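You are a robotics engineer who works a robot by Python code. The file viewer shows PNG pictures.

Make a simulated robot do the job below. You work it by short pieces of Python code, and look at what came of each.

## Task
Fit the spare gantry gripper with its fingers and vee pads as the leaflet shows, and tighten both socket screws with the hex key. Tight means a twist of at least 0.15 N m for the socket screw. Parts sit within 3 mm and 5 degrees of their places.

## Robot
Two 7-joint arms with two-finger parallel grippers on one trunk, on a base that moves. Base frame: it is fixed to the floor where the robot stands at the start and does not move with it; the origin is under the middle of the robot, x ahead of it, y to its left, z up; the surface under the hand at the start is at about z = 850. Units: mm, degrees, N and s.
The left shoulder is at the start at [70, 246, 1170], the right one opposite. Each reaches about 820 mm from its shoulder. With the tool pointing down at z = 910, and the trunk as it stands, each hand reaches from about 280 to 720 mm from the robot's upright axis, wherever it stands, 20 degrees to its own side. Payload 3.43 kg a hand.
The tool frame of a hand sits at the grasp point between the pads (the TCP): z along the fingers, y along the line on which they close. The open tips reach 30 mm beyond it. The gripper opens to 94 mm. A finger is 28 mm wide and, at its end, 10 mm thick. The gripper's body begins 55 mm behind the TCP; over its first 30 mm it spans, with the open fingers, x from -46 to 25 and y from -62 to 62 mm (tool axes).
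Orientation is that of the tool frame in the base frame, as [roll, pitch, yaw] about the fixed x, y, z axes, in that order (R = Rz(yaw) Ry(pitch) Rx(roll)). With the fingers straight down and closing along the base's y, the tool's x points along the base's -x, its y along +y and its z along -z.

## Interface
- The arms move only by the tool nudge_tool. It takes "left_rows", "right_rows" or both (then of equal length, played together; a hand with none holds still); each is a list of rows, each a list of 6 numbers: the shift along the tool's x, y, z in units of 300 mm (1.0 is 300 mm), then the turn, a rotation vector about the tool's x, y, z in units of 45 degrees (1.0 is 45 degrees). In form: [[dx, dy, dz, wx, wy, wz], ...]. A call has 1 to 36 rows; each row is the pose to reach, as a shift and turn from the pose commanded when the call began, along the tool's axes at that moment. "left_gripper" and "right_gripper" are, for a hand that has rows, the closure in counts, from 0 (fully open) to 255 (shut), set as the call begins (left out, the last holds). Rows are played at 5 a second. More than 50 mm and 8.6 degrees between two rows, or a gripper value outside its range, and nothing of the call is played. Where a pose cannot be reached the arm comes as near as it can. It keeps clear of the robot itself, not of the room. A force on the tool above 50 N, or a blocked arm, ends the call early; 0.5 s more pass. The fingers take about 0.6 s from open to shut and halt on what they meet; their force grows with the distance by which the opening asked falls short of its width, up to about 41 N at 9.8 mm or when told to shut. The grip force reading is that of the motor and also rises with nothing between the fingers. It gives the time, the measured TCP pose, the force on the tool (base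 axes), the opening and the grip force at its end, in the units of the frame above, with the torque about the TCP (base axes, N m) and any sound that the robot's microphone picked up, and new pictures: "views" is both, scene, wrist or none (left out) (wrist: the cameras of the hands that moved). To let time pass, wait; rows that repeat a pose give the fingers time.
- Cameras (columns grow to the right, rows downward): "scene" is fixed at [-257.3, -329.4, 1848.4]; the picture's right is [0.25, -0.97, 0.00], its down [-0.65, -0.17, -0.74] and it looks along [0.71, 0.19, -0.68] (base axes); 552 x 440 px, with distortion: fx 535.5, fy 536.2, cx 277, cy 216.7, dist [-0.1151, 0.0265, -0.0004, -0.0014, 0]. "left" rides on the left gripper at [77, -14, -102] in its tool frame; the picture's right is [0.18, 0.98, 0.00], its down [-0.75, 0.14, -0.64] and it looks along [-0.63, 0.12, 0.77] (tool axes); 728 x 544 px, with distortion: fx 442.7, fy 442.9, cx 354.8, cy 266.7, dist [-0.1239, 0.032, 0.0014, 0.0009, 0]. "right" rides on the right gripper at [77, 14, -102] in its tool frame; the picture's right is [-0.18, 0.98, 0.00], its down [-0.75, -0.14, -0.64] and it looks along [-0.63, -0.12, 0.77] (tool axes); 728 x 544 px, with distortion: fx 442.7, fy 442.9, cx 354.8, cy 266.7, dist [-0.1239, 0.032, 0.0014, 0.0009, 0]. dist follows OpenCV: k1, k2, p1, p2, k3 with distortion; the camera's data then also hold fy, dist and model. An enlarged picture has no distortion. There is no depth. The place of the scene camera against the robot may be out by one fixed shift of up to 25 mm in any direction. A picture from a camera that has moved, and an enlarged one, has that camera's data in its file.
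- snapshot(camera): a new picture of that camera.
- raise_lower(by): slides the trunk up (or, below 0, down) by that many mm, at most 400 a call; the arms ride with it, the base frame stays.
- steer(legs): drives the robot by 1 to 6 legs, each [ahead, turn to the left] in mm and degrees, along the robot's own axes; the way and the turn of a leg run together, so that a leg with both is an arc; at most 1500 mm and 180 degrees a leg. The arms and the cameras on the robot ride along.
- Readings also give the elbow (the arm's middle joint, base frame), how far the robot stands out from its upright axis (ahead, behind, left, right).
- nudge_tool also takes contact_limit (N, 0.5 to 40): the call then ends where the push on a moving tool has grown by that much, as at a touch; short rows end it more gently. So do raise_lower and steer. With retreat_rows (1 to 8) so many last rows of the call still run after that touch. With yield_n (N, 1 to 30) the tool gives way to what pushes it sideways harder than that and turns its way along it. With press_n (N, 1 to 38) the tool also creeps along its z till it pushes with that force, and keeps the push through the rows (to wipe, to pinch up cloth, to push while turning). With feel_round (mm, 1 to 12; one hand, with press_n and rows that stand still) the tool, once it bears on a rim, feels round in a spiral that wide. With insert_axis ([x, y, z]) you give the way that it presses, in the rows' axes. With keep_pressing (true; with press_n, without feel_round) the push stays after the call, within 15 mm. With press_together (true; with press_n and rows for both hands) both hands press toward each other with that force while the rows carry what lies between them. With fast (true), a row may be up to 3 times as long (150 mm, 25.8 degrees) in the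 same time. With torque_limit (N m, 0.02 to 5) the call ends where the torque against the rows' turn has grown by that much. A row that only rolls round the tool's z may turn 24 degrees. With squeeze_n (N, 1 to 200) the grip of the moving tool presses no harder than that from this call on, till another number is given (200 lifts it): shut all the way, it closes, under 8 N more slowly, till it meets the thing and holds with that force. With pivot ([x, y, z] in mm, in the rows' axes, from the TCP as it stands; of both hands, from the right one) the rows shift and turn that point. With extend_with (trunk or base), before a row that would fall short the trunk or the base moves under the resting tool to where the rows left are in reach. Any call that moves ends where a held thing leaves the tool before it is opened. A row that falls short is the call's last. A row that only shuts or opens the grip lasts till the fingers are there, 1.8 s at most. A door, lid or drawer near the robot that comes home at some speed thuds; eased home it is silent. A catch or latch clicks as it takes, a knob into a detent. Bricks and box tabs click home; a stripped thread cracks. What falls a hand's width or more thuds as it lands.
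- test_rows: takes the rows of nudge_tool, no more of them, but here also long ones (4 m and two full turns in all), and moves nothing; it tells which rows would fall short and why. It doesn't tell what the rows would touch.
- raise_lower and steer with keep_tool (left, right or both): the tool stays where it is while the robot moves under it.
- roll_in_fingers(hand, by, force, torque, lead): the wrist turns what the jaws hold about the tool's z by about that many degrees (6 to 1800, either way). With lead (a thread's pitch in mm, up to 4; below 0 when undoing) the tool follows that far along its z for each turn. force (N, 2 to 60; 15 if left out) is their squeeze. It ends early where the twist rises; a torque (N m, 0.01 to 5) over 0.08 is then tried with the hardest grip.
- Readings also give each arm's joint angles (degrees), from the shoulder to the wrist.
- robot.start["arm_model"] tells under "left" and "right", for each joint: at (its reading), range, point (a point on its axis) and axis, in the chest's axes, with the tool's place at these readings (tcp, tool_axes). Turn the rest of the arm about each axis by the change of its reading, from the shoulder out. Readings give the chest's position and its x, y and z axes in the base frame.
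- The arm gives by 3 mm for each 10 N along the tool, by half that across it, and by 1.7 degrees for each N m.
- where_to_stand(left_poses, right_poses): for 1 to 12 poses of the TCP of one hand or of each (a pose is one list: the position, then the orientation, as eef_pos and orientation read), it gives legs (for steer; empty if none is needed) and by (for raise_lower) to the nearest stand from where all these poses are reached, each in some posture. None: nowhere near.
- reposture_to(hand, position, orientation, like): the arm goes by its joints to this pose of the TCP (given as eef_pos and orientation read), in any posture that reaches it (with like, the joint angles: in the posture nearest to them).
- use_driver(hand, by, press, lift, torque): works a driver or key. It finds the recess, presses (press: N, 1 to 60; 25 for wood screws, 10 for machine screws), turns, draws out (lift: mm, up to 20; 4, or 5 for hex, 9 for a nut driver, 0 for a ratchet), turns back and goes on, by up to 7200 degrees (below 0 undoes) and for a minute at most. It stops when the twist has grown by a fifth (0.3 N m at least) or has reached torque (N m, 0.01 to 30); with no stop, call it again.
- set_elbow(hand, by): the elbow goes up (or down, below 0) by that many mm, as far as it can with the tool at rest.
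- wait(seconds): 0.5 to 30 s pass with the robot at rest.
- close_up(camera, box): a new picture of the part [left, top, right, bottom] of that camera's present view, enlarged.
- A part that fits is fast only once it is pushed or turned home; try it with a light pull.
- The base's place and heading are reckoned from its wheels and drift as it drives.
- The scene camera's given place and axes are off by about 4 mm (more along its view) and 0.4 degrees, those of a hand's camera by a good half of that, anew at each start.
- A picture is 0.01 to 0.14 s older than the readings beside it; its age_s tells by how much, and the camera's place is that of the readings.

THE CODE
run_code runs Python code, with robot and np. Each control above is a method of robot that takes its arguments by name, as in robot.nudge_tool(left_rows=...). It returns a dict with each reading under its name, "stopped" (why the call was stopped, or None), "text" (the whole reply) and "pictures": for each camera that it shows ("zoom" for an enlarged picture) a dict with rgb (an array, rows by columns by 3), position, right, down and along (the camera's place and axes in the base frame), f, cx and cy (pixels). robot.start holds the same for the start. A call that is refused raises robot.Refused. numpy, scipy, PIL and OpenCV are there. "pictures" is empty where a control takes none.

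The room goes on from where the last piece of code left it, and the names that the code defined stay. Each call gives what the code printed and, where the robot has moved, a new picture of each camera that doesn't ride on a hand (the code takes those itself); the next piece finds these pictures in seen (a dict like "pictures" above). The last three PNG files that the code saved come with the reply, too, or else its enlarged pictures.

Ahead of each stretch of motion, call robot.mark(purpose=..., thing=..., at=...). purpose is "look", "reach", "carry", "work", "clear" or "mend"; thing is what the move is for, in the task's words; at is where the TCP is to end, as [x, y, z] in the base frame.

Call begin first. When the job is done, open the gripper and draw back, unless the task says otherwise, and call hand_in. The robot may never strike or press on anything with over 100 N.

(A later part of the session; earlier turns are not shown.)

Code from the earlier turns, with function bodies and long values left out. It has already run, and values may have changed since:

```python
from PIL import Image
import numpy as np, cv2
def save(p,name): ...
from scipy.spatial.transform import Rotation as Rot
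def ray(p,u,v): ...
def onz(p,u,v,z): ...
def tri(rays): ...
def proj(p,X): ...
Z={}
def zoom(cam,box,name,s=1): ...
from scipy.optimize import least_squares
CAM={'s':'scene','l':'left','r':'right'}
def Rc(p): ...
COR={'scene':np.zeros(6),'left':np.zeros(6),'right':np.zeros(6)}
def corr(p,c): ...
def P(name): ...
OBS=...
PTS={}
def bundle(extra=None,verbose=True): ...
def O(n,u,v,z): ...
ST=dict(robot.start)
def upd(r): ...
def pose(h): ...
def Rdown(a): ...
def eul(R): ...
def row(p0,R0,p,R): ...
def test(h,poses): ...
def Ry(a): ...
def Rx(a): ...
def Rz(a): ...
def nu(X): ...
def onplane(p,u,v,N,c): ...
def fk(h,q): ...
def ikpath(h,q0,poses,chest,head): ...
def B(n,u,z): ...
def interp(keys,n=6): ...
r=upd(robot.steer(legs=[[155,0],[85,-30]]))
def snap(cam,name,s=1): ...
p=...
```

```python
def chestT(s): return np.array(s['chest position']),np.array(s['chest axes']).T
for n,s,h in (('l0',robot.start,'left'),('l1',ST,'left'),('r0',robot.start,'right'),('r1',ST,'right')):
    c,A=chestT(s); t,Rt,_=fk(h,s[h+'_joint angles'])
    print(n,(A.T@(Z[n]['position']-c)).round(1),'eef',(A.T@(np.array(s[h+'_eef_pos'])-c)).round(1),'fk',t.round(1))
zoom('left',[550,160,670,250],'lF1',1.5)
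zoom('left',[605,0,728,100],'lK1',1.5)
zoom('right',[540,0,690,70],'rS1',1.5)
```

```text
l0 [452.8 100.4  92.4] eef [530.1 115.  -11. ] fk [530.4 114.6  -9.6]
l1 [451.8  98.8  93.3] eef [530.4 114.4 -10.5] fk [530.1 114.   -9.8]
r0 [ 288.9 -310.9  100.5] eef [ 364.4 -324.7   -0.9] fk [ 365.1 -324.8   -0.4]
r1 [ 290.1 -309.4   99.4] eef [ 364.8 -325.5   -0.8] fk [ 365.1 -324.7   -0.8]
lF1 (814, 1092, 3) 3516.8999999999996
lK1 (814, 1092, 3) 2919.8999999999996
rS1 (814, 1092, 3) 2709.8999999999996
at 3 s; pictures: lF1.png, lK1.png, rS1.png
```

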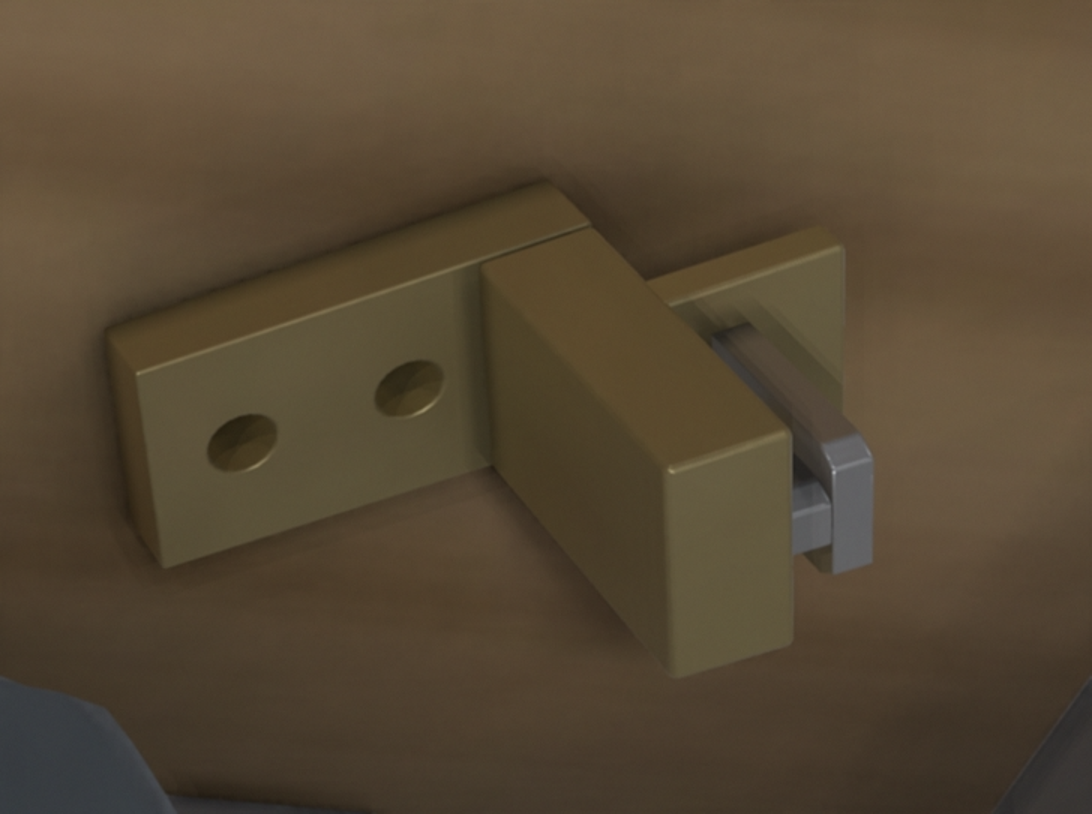

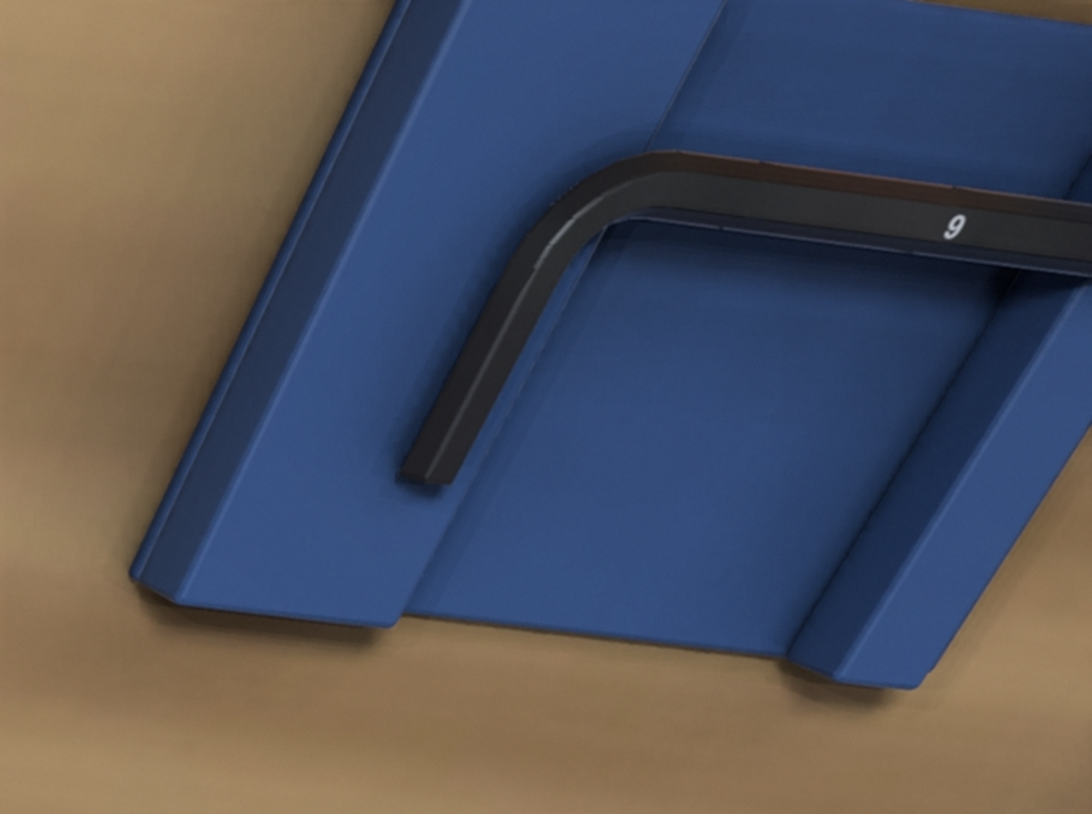

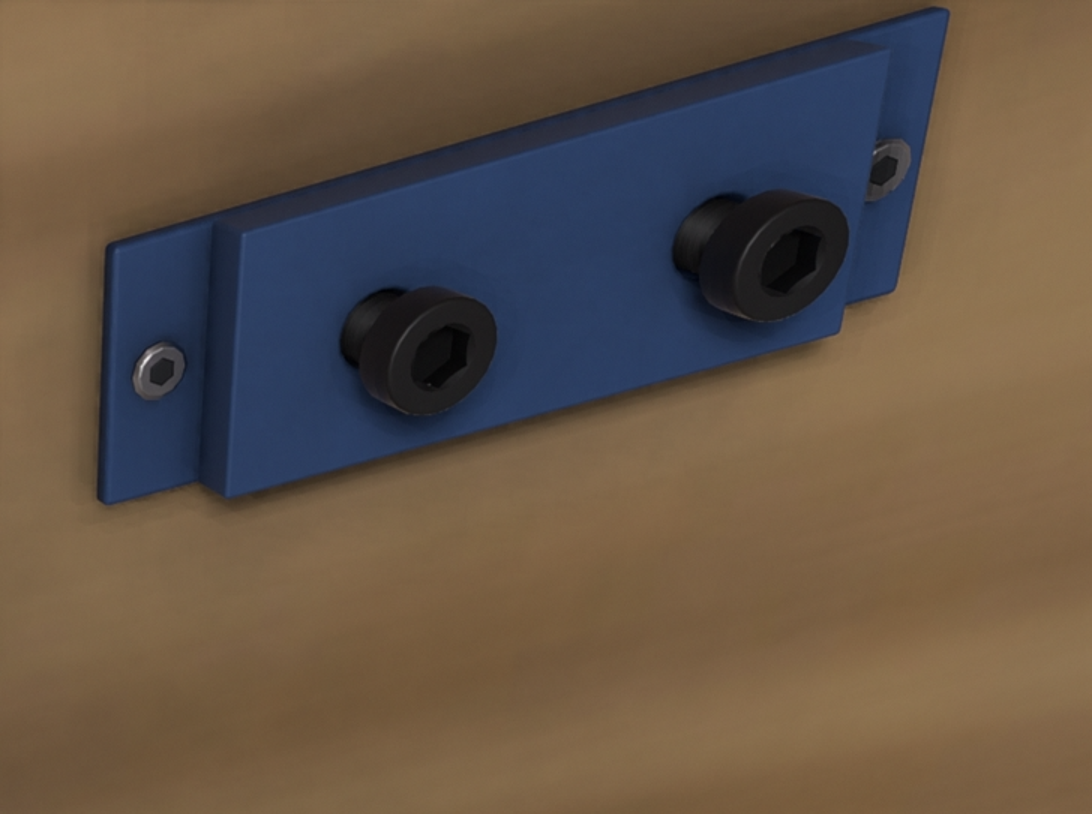

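```python
from scipy.sparse import lil_matrix
OLD={'lP','lB','lK','l0','lW','rF','rS','rB','rB2','r0','rW'}
def add(name,d):
    for k,uv in d.items(): OBS.setdefault(k,{})[name]=uv
add('lF1',{'fFh1':(242,442),'fFh2':(409,388),'fFb1':(137,374),'fFb2':(164,568),'fFb3':(590,225),'fFt1':(668,470),'fFt3':(790,430),'fFt4':(794,644),'fFt2':(675,680),'fFl':(845,246),'fFr1':(833,470),'fFr2':(873,457),'fFr3':(873,562),'fFr4':(834,574)})
add('sFar',{'fFh1':(672,584),'fFh2':(551,572),'fFb1':(724,651),'fFb2':(756,534),'fFb3':(401,620),'fFt1':(472,384),'fFt3':(394,378),'fFt4':(430,265),'fFt2':(508,270),'fFl':(283,515),'fFr1':(372,349),'fFr2':(348,347),'fFr3':(367,293),'fFr4':(391,295)})
add('lK1',{'keydot':(955,227),'k1':(177,601),'k2':(393,627),'k3':(836,682),'k4':(916,689)})
add('lK',{'keydot':(659,460),'k1':(110,440),'k2':(284,523),'k3':(631,685),'k4':(689,711)})
add('sP',{'k1':(681,485),'k2':(612,448),'k3':(476,372),'k4':(452,360)})
add('rS1',{'hR':(161,371),'hL':(884,169),'scR':(441,356),'scL':(792,260)})
DR=np.zeros(3); GN={}
def gkey(n): return (n[0],)+tuple(np.round(Z[n]['position'],1))
def Pc(n,C,dr,gn):
    c=C[CAM[n[0]]].copy()
    if n[0]!='s': c=c+gn.get(gkey(n),np.zeros(6))
    q=corr(Z[n],c)
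    if n in OLD:
        R=Rz(dr[2]); c0=np.array([230,-20,0.])
        q['position']=R@(q['position']-c0)+c0+np.array([dr[0],dr[1],0])
        for k in('right','down','along'): q[k]=R@q[k]
    return q
def P(n): return Pc(n,COR,DR,GN)
EXTRA=[]
def bundle(show=None):
    global DR
    names=[k for k in OBS if len(OBS[k])>1]; cams=['scene','left','right']
    pics=sorted({n for k in names for n in OBS[k]}); gs=sorted({gkey(n) for n in pics if n[0]!='s'})
    X0=[tri([ray(P(n),*uv) for n,uv in OBS[k].items()])[0] for k in names]
    x0=np.concatenate([COR[c] for c in cams]+[DR]+[GN.get(g,np.zeros(6)) for g in gs]+X0); o=21+6*len(gs)
    sig={'scene':np.array([15,15,15,.3,.3,.3]),'left':np.array([1.3,1.3,1.8,.2,.2,.2]),'right':np.array([1.3,1.3,1.8,.2,.2,.2])}
    per={n:([i for i,k in enumerate(names) if n in OBS[k]],np.array([OBS[k][n] for k in names if n in OBS[k]],float)) for n in pics}
    def un(x): return {c:x[6*i:6*i+6] for i,c in enumerate(cams)},x[18:21],{g:x[21+6*i:27+6*i] for i,g in enumerate(gs)},x[o:].reshape(-1,3)
    def res(x,parts=False):
        C,dr,gn,X=un(x); r=[];e=np.zeros(len(names))
        for n in pics:
            p=Pc(n,C,dr,gn); I,uv=per[n]; d=np.linalg.norm(X[I]-p['position'],axis=1)[:,None]
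            rr=(proj(p,X[I])-uv)*d/p['f']; r.append((rr/(0.4 if n[0]=='s' else 0.25)).ravel()); e[I]=np.maximum(e[I],np.abs(rr).max(1))
        if parts: return e
        r+=[C[c]/sig[c] for c in cams]+[dr/np.array([5,5,.8])]+[gn[g]/np.array([.8,.8,.8,.1,.1,.1]) for g in gs]
        D=dict(zip(names,X))
        for f in EXTRA: r.append(np.atleast_1d(f(D)))
        return np.concatenate(r)
    s=least_squares(res,x0,loss='soft_l1',max_nfev=40)
    C,DR,gn,X=un(s.x); COR.update(C); GN.update(gn); e=res(s.x,True)
    for k,x,ee in zip(names,X,e):
        PTS[k]=x
        if show is None or any(k.startswith(t) for t in show) or ee>.8: print(k,x.round(1),round(ee,1),end=' | ')
    print('\n',{c:COR[c].round(2) for c in cams},DR.round(2))
EXTRA.append(lambda D:[(D[k][2]-D['fRh1'][2])/0.5 for k in('fFh1','fFh2','fRh2','fFb1','fRb1')]+[(D['plateNL'][2]-D['plateFR'][2])/.3,(D['p1a'][2]-D['p2a'][2])/.5,(D['jRn'][2]-D['jLn'][2])/.4])
bundle()
```

```text
plateNL [627.5  21.4 863.7] 0.4 | labBL [605.1 -50.4 880.5] 0.5 | labTL [605.5 -50.4 900.4] 0.1 | labTR [ 576.2 -113.6  901.1] 0.2 | labBR [ 576.2 -113.6  881.4] 0.0 | p1a [684.6  75.  880.1] 1.1 | p1b [706.9  50.9 879.5] 0.2 | p1c [701.7  91.  879.7] 0.1 | p1d [724.5  66.4 879.5] 0.3 | p2a [754.1 169.8 880.1] 0.1 | p2b [780.7 149.6 877.7] 0.2 | p2c [769.9 188.6 879.1] 0.4 | p2d [795.9 168.3 878.8] 0.1 | plateFR [ 608.9 -211.2  863.7] 0.1 | fRh1 [ 390.7 -285.9  863.1] 0.1 | fRh2 [ 411.3 -289.9  863. ] 0.1 | fRt1 [ 417.2 -307.5  914.1] 0.3 | fRt2 [ 423.3 -275.5  913.2] 0.1 | fRt3 [ 431.8 -309.8  910.3] 0.1 | fRt4 [ 437.9 -277.5  910.1] 0.7 | fRb1 [ 376.3 -300.2  863. ] 0.0 | fRb2 [ 382.6 -267.3  862.2] 0.0 | scR [ 514.  -321.4  883.6] 0.1 | scL [ 530.6 -285.3  883.8] 0.1 | hR [ 503.7 -343.3  858.8] 0.2 | hL [ 540.6 -263.5  857.8] 0.1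 | keydot [832.1 120.8 870.6] 0.3 | jRn [ 583.3 -129.6  930.6] 0.5 | jRf [ 615.  -143.7  930.1] 0.5 | jLn [620.5 -45.4 930.5] 0.4 | jLo [644.8   4.9 930.2] 1.0 | holeL [657.1 -12.1 929.3] 0.3 | fFh1 [990.3  -2.7 863.1] 0.1 | fFh2 [988.5  18.1 863.1] 0.1 | fFb1 [974.9 -15.8 863. ] 0.1 | fFb2 [1009.1  -12.6  862. ] 0.0 | fFb3 [971.1  39.9 861.9] 0.2 | fFt1 [970.9  26.  913.2] 0.1 | fFt3 [969.6  39.1 913.1] 0.1 | fFt4 [1003.5   42.7  912.3] 0.2 | fFt2 [1004.3   29.1  912.7] 0.1 | fFl [969.   59.7 882.3] 0.5 | fFr1 [978.7  45.4 911.3] 0.2 | fFr2 [977.8  49.4 911.7] 0.1 | fFr3 [994.1  51.  911.5] 0.2 | fFr4 [994.9  47.  911.1] 0.0 | k1 [850.6  41.  863.2] 0.1 | k2 [862.7  67.5 863.6] 0.3 | k3 [888.5 123.2 863.5] 0.3 | k4 [892.6 132.9 863.8] 0.3 | 
 {'scene': array([ 7.54,  6.87, 11.94,  0.26, -0.31,  0.16]), 'left': array([ 0.2 ,  0.32, -2.49, -0.01, -0.17,  0.  ]), 'right': array([-0.03, -0.3 ,  1.84,  0.16, -0.23, -0.12])} [-2.03 -0.55  0.27]
at 3 s; pictures: none, as the robot has not moved
```

```python
from scipy.interpolate import PchipInterpolator
from scipy.spatial.transform import Slerp
def est(h):
    p,R=pose(h); c,A=chestT(ST); t,Rt,_=fk(h,ST[h+'_joint angles']); return p,R,A@t+c,A@Rt
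CMD={}
for h in('left','right'):
    p,R,p2,R2=est(h); CMD[h]=((p+p2)/2,Rot.from_matrix(np.stack([R,R2])).mean().as_matrix())
def dense(h,wps):
    Ps=[CMD[h][0]]+[np.array(w[0],float) for w in wps]; Rs=[CMD[h][1]]+[w[1] for w in wps]
    rot=Rot.from_matrix(np.stack(Rs)); ang=[np.degrees((rot[i].inv()*rot[i+1]).magnitude()) for i in range(len(wps))]
    d=[max(np.linalg.norm(Ps[i+1]-Ps[i])/45,ang[i]/8,1e-3) for i in range(len(wps))]; t=np.concatenate([[0],np.cumsum(d)])
    tt=np.linspace(0,t[-1],600); pp=PchipInterpolator(t,np.array(Ps))(tt) if len(wps)>1 else Ps[0]+np.outer(tt/t[-1],Ps[1]-Ps[0])
    rr=Slerp(t,rot)(np.clip(tt,0,t[-1])); return pp,rr
def plan(h,wps,v=42,w=7.8,n=None):
    pp,rr=dense(h,wps); ds=np.maximum(np.linalg.norm(np.diff(pp,axis=0),axis=1)/v,np.degrees((rr[:-1].inv()*rr[1:]).magnitude())/w)+1e-9
    s=np.concatenate([[0],np.cumsum(ds)]); N=int(np.ceil(s[-1]+(2 if s[-1]>2 else .5)))
    if n is not None: N=n
    k=np.arange(N); wt=np.minimum(1,np.minimum((k+1)/2.5,(N-k)/3.)); f=np.cumsum(wt)/wt.sum()
    idx=np.interp(f*s[-1],s,np.arange(600)); sl=Slerp(np.arange(600),rr)
    return [(np.array([np.interp(i,np.arange(600),pp[:,j]) for j in range(3)]),sl(min(i,599)).as_matrix()) for i in idx]
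def report(r):
    s=f"t={r.get('time')} stopped={r.get('stopped')}"
    for h in('left','right'):
        if h+'_eef_pos' in r:
            s+=f"\n {h}: pos {r[h+'_eef_pos']} cmd {CMD[h][0].round(1)} ori {r[h+'_orientation']} F {r[h+'_wrist_force']} T {r[h+'_torque']} open {r[h+'_opening']} grip {r[h+'_grip_force']} q {r[h+'_joint angles']} elbow(nu) {nu(r[h+'_elbow'])}"
    known=('stopped','text','time','pictures','robot x, y, heading','stands out','chest axes','trunk travel left (down, up)')
    s+='\n '+str({k:v for k,v in r.items() if k not in known and not k.endswith(('_eef_pos','_orientation','_wrist_force','_torque','_opening','_grip_force','_joint angles','_elbow'))})
    print(s)
def go(left=None,right=None,lg=None,rg=None,v=42,w=7.8,hold=0,dry=False,raw=False,n=None,**kw):
    W={h:x for h,x in(('left',left),('right',right)) if x is not None}
    if raw: PL=W
    else:
        N=n or max(len(plan(h,x,v,w)) for h,x in W.items()); PL={h:plan(h,x,v,w,N) for h,x in W.items()}
    PL={h:x+[x[-1]]*hold for h,x in PL.items()}
    a={h+'_rows':[[float(c) for c in row(*CMD[h],p,R)] for p,R in x] for h,x in PL.items()}
    if dry: print(len(list(PL.values())[0]),'rows:',robot.test_rows(**a)['text']); return PL
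    if lg is not None: a['left_gripper']=int(lg)
    if rg is not None: a['right_gripper']=int(rg)
    r=upd(robot.nudge_tool(**a,**kw))
    for h,x in PL.items():
        CMD[h]=(x[-1][0].copy(),x[-1][1].copy()) if not r['stopped'] else pose(h)
    report(r); return r
def cnt(mm): return int(round(255*(1-mm/94)))
FF=np.array([987.1,34.2]); aF=95.2; FN=np.mean([PTS[k][:2] for k in('fRt1','fRt2','fRt3','fRt4')],0); aN=-10.9; print(FN,nu([*FF,0]))
Lw=[(B(790,330,1150),Rdown(35)),(B(860,430,1085),Rdown(85)),([*FF,985],Rdown(aF))]
Rw=[([*(FN+[-5,-40]),1060],Rdown(-15)),([*FN,985],Rdown(aN))]
PL=go(left=Lw,right=Rw,dry=True)
c,A=chestT(ST)
for h in PL:
    for q,e,el in ikpath(h,ST[h+'_joint angles'],PL[h],c,-29.1)[3::4]: print(h,q.round(0),round(e,1),nu(el))
```

```text
[ 427.53300915 -292.56769782] [881.7 445.1   0. ]
20 rows: every row is in reach
left [153.  15.  25.  86.   2. -89.  73.] 0.0 [ 465.   369.5 1409.9]
left [154.  16.  13.  85.   5. -88.  90.] 0.0 [ 459.8  381.2 1410.5]
left [149.  16.   3.  75.  10. -88. 107.] 0.0 [ 483.4  382.  1393.7]
left [135.  16.  -3.  60.  16. -88. 126.] 0.0 [ 529.9  383.6 1347. ]
left [120.  17.  -4.  52.  17. -79. 132.] 0.0 [ 568.9  384.8 1281.1]
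right [ 164.   72.   44.  128.  -16. -123.   89.] 0.0 [ 300.8 -444.2 1270.1]
right [ 158.   67.   47.  134.  -23. -111.   86.] 0.0 [ 319.9 -434.9 1286.2]
right [150.  61.  51. 139. -31. -98.  84.] 0.0 [ 349.4 -420.4 1301. ]
right [141.  53.  52. 142. -42. -86.  84.] 3.0 [ 390.9 -399.1 1308.1]
right [132.  47.  53. 142. -52. -80.  87.] 6.7 [ 426.9 -382.  1298.8]
at 3 s; pictures: scene
```

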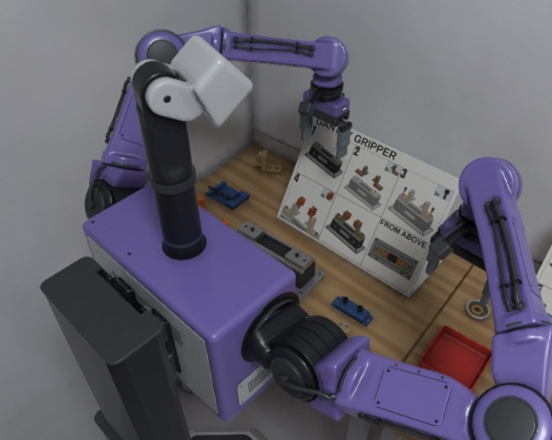

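```python
def sim(h,keys,dz,q0=None):
    c,A=chestT(ST); ps=[]; keys=[CMD[h]]+keys
    for (p0,R0),(p1,R1) in zip(keys,keys[1:]):
        sl=Slerp([0,1],Rot.from_matrix(np.stack([R0,R1])))
        ps+=[(np.array(p0)*(1-t)+np.array(p1)*t,sl(t).as_matrix()) for t in np.linspace(0,1,7)[1:]]
    for (q,e,el),k in zip(ikpath(h,q0 or ST[h+'_joint angles'],ps,c+[0,0,dz],-29.1)[5::6],keys[1:]): print('  ',h,nu(k[0]),q.round(0),round(e,1),nu(el))
for dz in (0,80):
    print(dz)
    sim('left',[([*FF,985],Rdown(aF)),([*FF,903],Rdown(aF)),(B(700,350,1060),Rdown(80)),(B(600,130,1050),Rdown(65)),(B(600,130,980),Rdown(65)),(B(705,460,980),Rdown(66)),(B(705,460,890),Rdown(66)),(B(610,360,980),Rdown(43)),(B(610,360,890),Rdown(43)),(B(600,200,1050),Rdown(65))],dz)
    sim('right',[([*FN,985],Rdown(aN)),([*FN,903],Rdown(aN)),(B(600,230,1020),Rdown(-115)),(B(600,230,980),Rdown(-115)),(B(600,-60,960),Rdown(-25)),(B(600,265,1080),Rdown(-25))],dz)
```

```text
0
   left [881.7 445.1 985. ] [120.  17.  -3.  52.  16. -79. 133.] 0.0 [ 568.2  387.8 1280.8]
   left [881.7 445.1 903. ] [110.  18.  -2.  49.  15. -70. 129.] 0.0 [ 583.3  387.1 1235.6]
   left [ 700.  350. 1060.] [164.   9.  -5. 112.   7. -60. 124.] 0.0 [ 420.3  359.  1435.6]
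   left [ 600.  130. 1050.] [168.  -1.  30. 122.   7. -55. 143.] 0.0 [ 392.3  293.  1447.5]
   left [600. 130. 980.] [159.  -6.  28. 124.   2. -40. 140.] 0.0 [ 431.5  263.6 1427.9]
   left [705. 460. 980.] [155.  28. -12. 107. -14. -53. 106.] 0.0 [ 449.5  450.4 1387.7]
   left [705. 460. 890.] [141.  30. -10. 104. -20. -39. 104.] 0.0 [ 497.7  454.7 1344.1]
   left [610. 360. 980.] [168.  22.  -7. 133. -24. -42. 100.] 0.0 [ 401.2  423.2 1425.3]
   left [610. 360. 890.] [149.  19.  -7. 130. -34. -23. 100.] 0.0 [ 482.4  402.1 1387.8]
   left [ 600.  200. 1050.] [168.  16.  25. 129. -10. -57. 149.] 0.0 [ 397.8  377.7 1440.6]
   right [510.8 -86.3 985. ] [132.  47.  52. 142. -52. -79.  86.] 6.7 [ 426.3 -380.7 1301.6]
   right [510.8 -86.3 903. ] [118.  44.  47. 141. -74. -71.  92.] 0.0 [ 461.4 -374.2 1258.5]
   right [ 600.  230. 1020.] [140. -21.  55.  84.  -5. -67. 170.] 22.3 [ 460.5  -59.8 1360.5]
   right [600. 230. 980.] [135. -21.  54.  85. -11. -62. 170.] 28.6 [ 478.9  -61.5 1341.4]
   right [600. -60. 960.] [130.  31.  47. 124. -51. -67.  88.] 0.0 [ 472.2 -319.  1321.3]
   right [ 600.  265. 1080.] [ 117.  -21.   82.   66.  -27. -102.  111.] 0.1 [ 513.2  -59.  1285.5]
80
   left [881.7 445.1 985. ] [110.  18.  -1.  49.  14. -71. 129.] 0.0 [ 582.8  388.  1316.8]
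   left [881.7 445.1 903. ] [ 96.  18.   1.  39.  15. -67. 127.] 0.0 [ 591.4  385.1 1250.7]
   left [ 700.  350. 1060.] [153.   9.  -5. 114.   3. -45. 119.] 0.0 [ 466.7  354.5 1491.5]
   left [ 600.  130. 1050.] [159. -11.  27. 124.  10. -38. 132.] 0.0 [ 426.4  241.9 1504.7]
   left [600. 130. 980.] [148. -16.  24. 122.   7. -26. 129.] 0.0 [ 469.8  213.5 1468. ]
   left [705. 460. 980.] [141.  25. -13. 105. -10. -38.  96.] 0.0 [ 501.6  432.  1435.7]
   left [705. 460. 890.] [125.  27.  -8.  98. -12. -28.  93.] 0.0 [ 543.8  436.4 1373.7]
   left [610. 360. 980.] [150.  14.  -8. 131. -21. -22.  88.] 0.0 [ 477.9  381.7 1478. ]
   left [610. 360. 890.] [130.  12.  -7. 124. -25.  -7.  87.] 0.0 [ 546.9  365.5 1409.8]
   left [ 600.  200. 1050.] [162.  -4.  17. 131.   6. -35. 123.] 0.0 [ 423.3  279.  1514.4]
   right [510.8 -86.3 985. ] [119.  44.  47. 141. -74. -72.  92.] 0.0 [ 460.6 -374.4 1340. ]
   right [510.8 -86.3 903. ] [105.  39.  43. 134. -92. -65.  96.] 0.0 [ 492.5 -357.  1290.7]
   right [ 600.  230. 1020.] [128. -21.  52.  85. -17. -58. 170.] 35.6 [ 497.3  -63.3 1397.6]
   right [600. 230. 980.] [121. -21.  51.  83. -24. -55. 170.] 42.5 [ 514.6  -65.2 1368.6]
   right [600. -60. 960.] [121.  25.  41. 121. -64. -55.  90.] 0.0 [ 506.1 -294.2 1371.6]
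   right [ 600.  265. 1080.] [106. -21.  79.  69. -41. -96. 112.] 0.0 [ 531.9  -60.6 1315.7]
at 3 s; pictures: none, as the robot has not moved
```

```python
for dz in (0,80):
    print(dz)
    sim('left',[([*FF,985],Rdown(aF)),([*FF,903],Rdown(aF)),([*FF,985],Rdown(aF)),(B(720,380,1030),Rdown(20)),(B(630,280,1030),Rdown(-60)),(B(600,230,1000),Rdown(-115)),(B(600,230,980),Rdown(-115)),(B(600,230,1060),Rdown(-115)),(B(705,460,980),Rdown(-114)),(B(705,460,890),Rdown(-114)),(B(610,360,980),Rdown(-137)),(B(610,360,890),Rdown(-137))],dz)
    sim('right',[([*FN,985],Rdown(aN)),([*FN,903],Rdown(aN)),(B(600,120,1020),Rdown(65)),(B(600,120,980),Rdown(65)),(B(600,-60,960),Rdown(65)),(B(600,-60,905),Rdown(65)),(B(600,265,1080),Rdown(65)),(B(600,265,980),Rdown(65)),(B(600,265,980),Rdown(-25))],dz)
```

```text
0
   left [881.7 445.1 985. ] [120.  17.  -3.  52.  16. -79. 133.] 0.0 [ 568.2  387.8 1280.8]
   left [881.7 445.1 903. ] [110.  18.  -2.  49.  15. -70. 129.] 0.0 [ 583.3  387.1 1235.6]
   left [881.7 445.1 985. ] [120.  17.  -3.  52.  16. -79. 133.] 0.0 [ 568.2  387.8 1280.8]
   left [ 720.  380. 1030.] [158.  28.   2. 107. -16. -63.  78.] 0.0 [ 441.5  444.1 1396.4]
   left [ 630.  280. 1030.] [161.  41.  21. 128. -34. -70.  34.] 0.0 [ 420.5  491.4 1375.7]
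   left [ 600.  230. 1000.] [147.  44.  36. 133. -45. -71.  -3.] 0.0 [ 461.9  495.  1343.2]
   left [600. 230. 980.] [144.  43.  35. 133. -49. -68.  -2.] 0.0 [ 472.   491.3 1337.7]
   left [ 600.  230. 1060.] [155.  45.  38. 131. -32. -81.  -4.] 0.0 [ 434.9  502.  1357.3]
   left [705. 460. 980.] [151.  71.  20. 107. -50. -90. -35.] 0.0 [ 402.2  583.5 1246. ]
   left [705. 460. 890.] [135.  69.  22. 104. -60. -73. -40.] 0.0 [ 429.1  576.1 1232.1]
   left [610. 360. 980.] [161.  79.  17. 133. -55. -97. -32.] 0.0 [ 377.5  596.6 1222. ]
   left [610. 360. 890.] [141.  73.  18. 130. -73. -77. -37.] 0.0 [ 408.   586.9 1223. ]
   right [510.8 -86.3 985. ] [132.  47.  52. 142. -52. -79.  86.] 6.7 [ 426.3 -380.7 1301.6]
   right [510.8 -86.3 903. ] [118.  44.  47. 141. -74. -71.  92.] 0.0 [ 461.4 -374.2 1258.5]
   right [ 600.  120. 1020.] [109.   9.  80. 102. -44. -95.  24.] 0.0 [ 545.2 -207.2 1262. ]
   right [600. 120. 980.] [105.   8.  77. 102. -50. -92.  24.] 0.0 [ 551.8 -204.8 1240.7]
   right [600. -60. 960.] [105.  43.  71. 124. -58. -92.  12.] 0.0 [ 482.2 -366.3 1221.4]
   right [600. -60. 905.] [ 98.  42.  68. 122. -68. -87.  11.] 0.0 [ 490.8 -362.  1193.2]
   right [ 600.  265. 1080.] [ 113.  -21.   86.   66.  -31. -106.   25.] 0.0 [ 520.8  -61.4 1270.6]
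   right [600. 265. 980.] [102. -21.  79.  69. -45. -96.  23.] 0.0 [ 535.6  -60.9 1219.2]
   right [600. 265. 980.] [102. -21.  79.  69. -45. -96. 113.] 0.0 [ 535.7  -60.9 1218.7]
80
   left [881.7 445.1 985. ] [110.  18.  -1.  49.  14. -71. 129.] 0.0 [ 582.8  388.  1316.8]
   left [881.7 445.1 903. ] [ 96.  18.   1.  39.  15. -67. 127.] 0.0 [ 591.4  385.1 1250.7]
   left [881.7 445.1 985. ] [110.  18.  -1.  49.  14. -71. 129.] 0.0 [ 582.8  387.9 1316.8]
   left [ 720.  380. 1030.] [147.  26.   1. 108. -22. -49.  74.] 0.0 [ 483.2  434.  1451.9]
   left [ 630.  280. 1030.] [150.  34.  16. 129. -46. -52.  32.] 0.0 [ 465.1  463.  1448.2]
   left [ 600.  230. 1000.] [138.  35.  29. 132. -60. -54.  -2.] 0.0 [ 502.5  460.8 1413.6]
   left [600. 230. 980.] [134.  34.  28. 131. -64. -52.  -1.] 0.0 [ 514.   453.9 1405.1]
   left [ 600.  230. 1060.] [147.  39.  32. 133. -47. -64.  -5.] 0.0 [ 468.2  478.9 1432.9]
   left [705. 460. 980.] [141.  64.  14. 105. -57. -70. -43.] 0.0 [ 432.8  567.8 1334.5]
   left [705. 460. 890.] [121.  59.  20.  98. -63. -54. -47.] 0.0 [ 474.2  551.  1306.3]
   left [610. 360. 980.] [150.  64.   8. 131. -69. -67. -40.] 0.0 [ 418.6  568.5 1350.6]
   left [610. 360. 890.] [126.  58.  16. 124. -85. -52. -37.] 0.0 [ 470.9  549.7 1319.6]
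   right [510.8 -86.3 985. ] [119.  44.  47. 141. -74. -72.  92.] 0.0 [ 460.6 -374.4 1340. ]
   right [510.8 -86.3 903. ] [105.  39.  43. 134. -92. -65.  96.] 0.0 [ 492.5 -357.  1290.7]
   right [ 600.  120. 1020.] [102.   7.  74. 102. -56. -87.  23.] 0.0 [ 556.5 -200.4 1300.9]
   right [600. 120. 980.] [ 97.   6.  71. 100. -61. -84.  23.] 0.0 [ 560.  -195.5 1277.9]
   right [600. -60. 960.] [ 99.  40.  64. 121. -72. -81.  10.] 0.0 [ 496.9 -354.7 1273.7]
   right [600. -60. 905.] [ 92.  37.  61. 117. -80. -76.   9.] 0.0 [ 504.9 -345.7 1243.7]
   right [ 600.  265. 1080.] [104. -21.  81.  69. -43. -98.  24.] 0.0 [ 534.3  -62.1 1308.1]
   right [600. 265. 980.] [ 85. -21.  81.  67. -62. -97.  24.] 0.0 [ 538.7  -61.1 1222.2]
   right [600. 265. 980.] [ 85. -21.  81.  67. -62. -98. 114.] 0.0 [ 538.6  -61.  1221.6]
at 3 s; pictures: none, as the robot has not moved
```

```python
Lw=[(B(790,330,1150),Rdown(35)),(B(860,430,1080),Rdown(85)),([*FF,965],Rdown(aF))]
Rw=[([*(FN+[12,-45]),1050],Rdown(-15)),([*FN,962],Rdown(aN))]
go(left=Lw,right=Rw,dry=True)
robot.mark(purpose='reach',thing='fingers',at=[987,34,965])
r=go(left=Lw,right=Rw,lg=cnt(62),rg=cnt(62))
snap('left','l2');snap('right','r2')
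```

```text
20 rows: every row is in reach
t=7.8 stopped=None
 left: pos [987.3, 34.2, 965.3] cmd [987.1  34.2 965. ] ori [-179.9, 0.1, -84.9] F [-0.5, 0.1, 0.7] T [0.0, -0.01, 0.04] open 62.1 grip 0.0 q [117.5, 15.9, -5.5, 51.4, 18.9, -76.6, 130.4] elbow(nu) [ 572.6  384.2 1269.9]
 right: pos [428.1, -289.8, 962.9] cmd [ 427.5 -292.6  962. ] ori [-179.7, -0.1, 168.9] F [-0.4, -1.3, 0.6] T [0.01, -0.01, 0.0] open 61.9 grip 0.1 q [126.6, 48.9, 53.4, 143.6, -58.7, -80.0, 90.2] elbow(nu) [ 433.6 -388.4 1275.9]
 {"left joints allow a turn about the tool's z of": [330.0, -50.0], "right joints allow a turn about the tool's z of": [160.0, -280.0], 'chest position': [233.4, -20.5, 1168.0]}
at 8 s; pictures: scene, l2.png, r2.png
```

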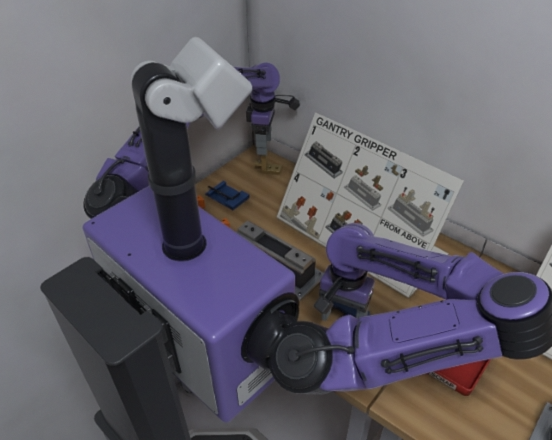

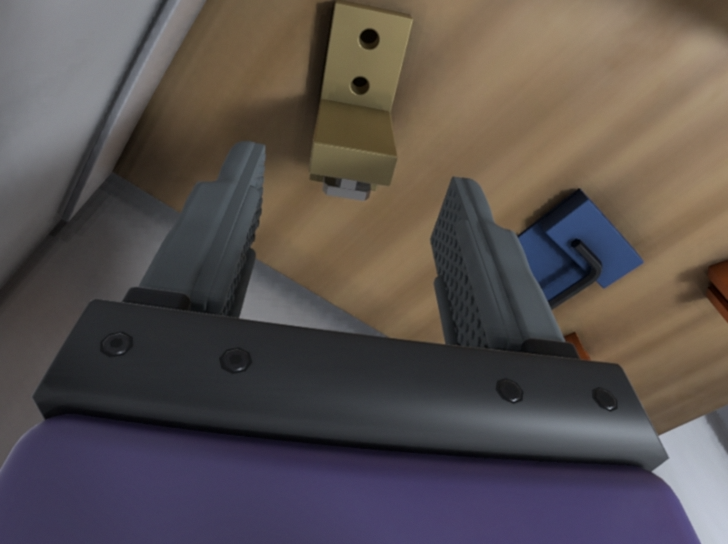

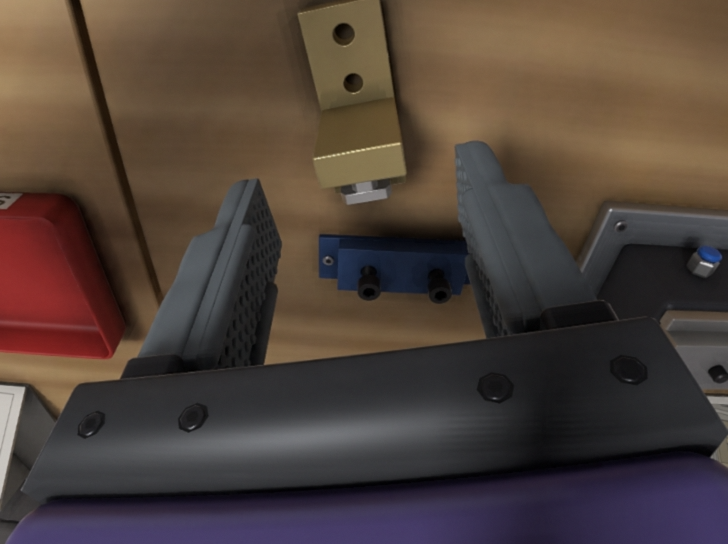

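```python
zoom('left',[270,0,440,210],'lF2',1.5)
zoom('right',[270,0,440,215],'rF2',1.5)
zoom('right',[570,180,728,400],'rB3',1.5)
```

```text
lF2 (814, 1092, 3) 1606.8000000000002
rF2 (814, 1092, 3) 1571.6999999999998
rB3 (814, 1092, 3) 1498.8000000000002
at 8 s; pictures: lF2.png, rF2.png, rB3.png
```

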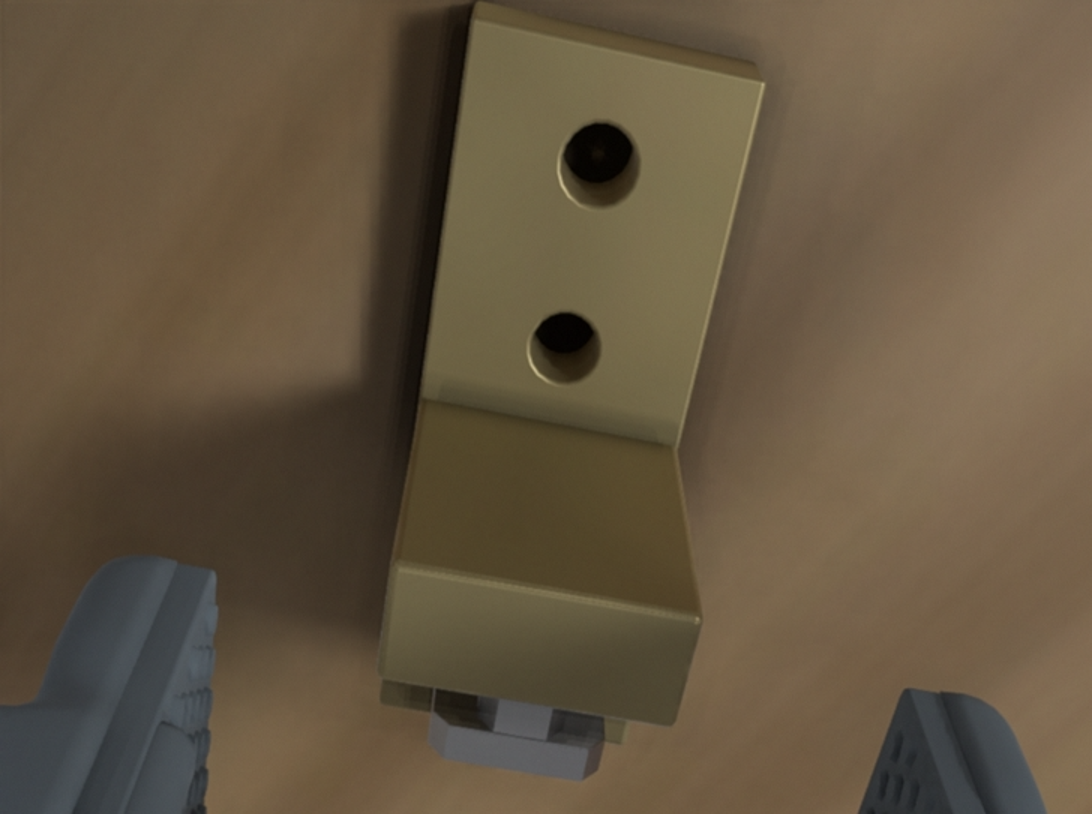

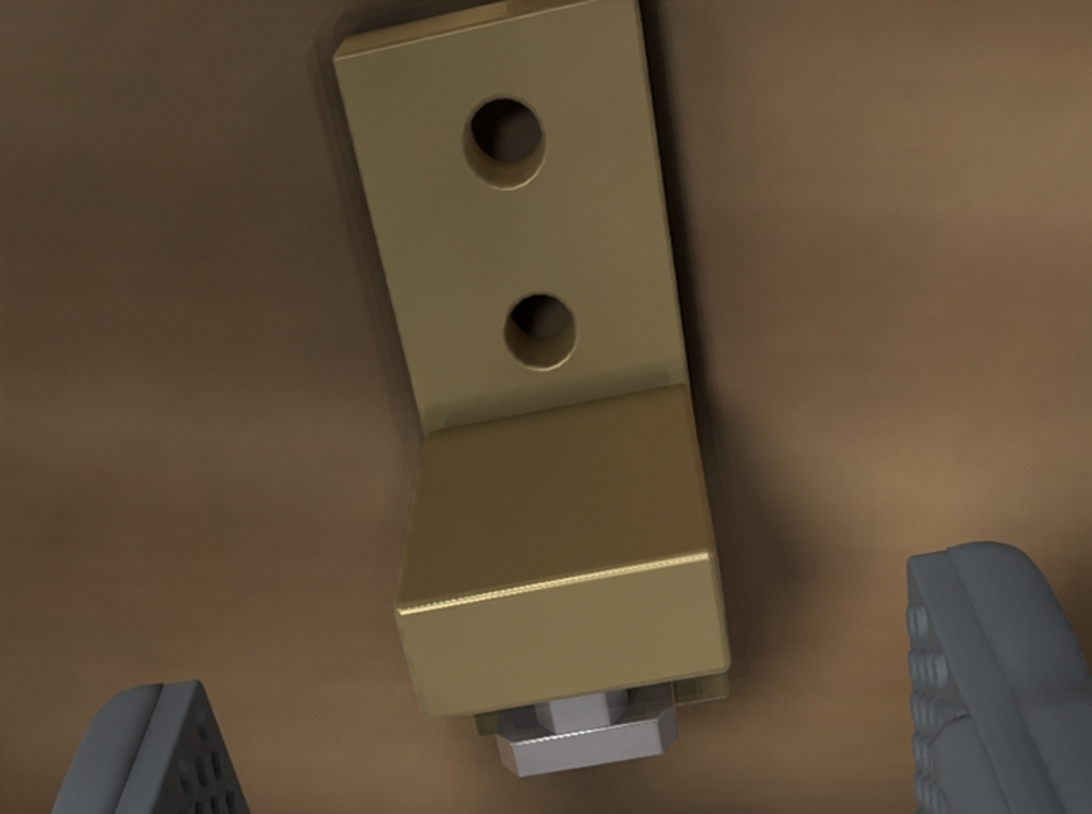

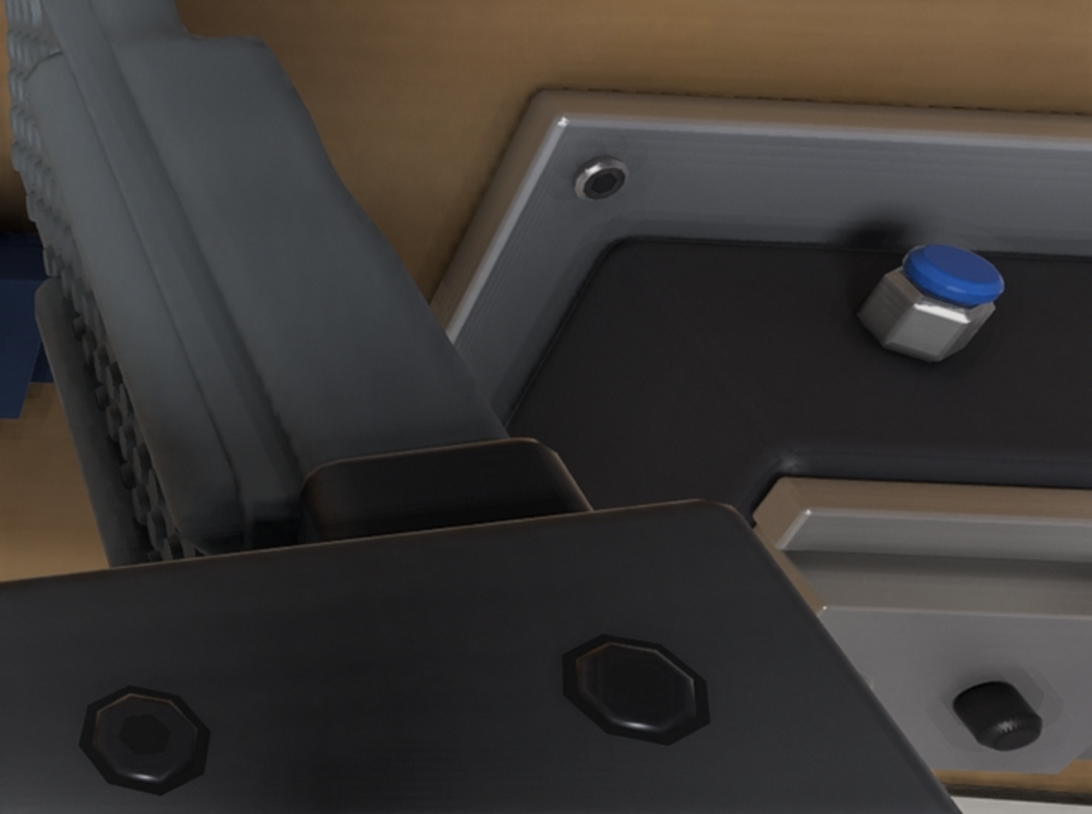

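```python
zoom('right',[310,220,480,320],'rS2',1.5)
zoom('left',[510,180,660,320],'lK2',1.5)
zoom('scene',[235,85,305,180],'sH',2)
```

```text
rS2 (814, 1092, 3) 2818.5
lK2 (814, 1092, 3) 2422.6499999999996
sH (886, 1104, 3) 4951.0
at 8 s; pictures: rS2.png, lK2.png, sH.png
```

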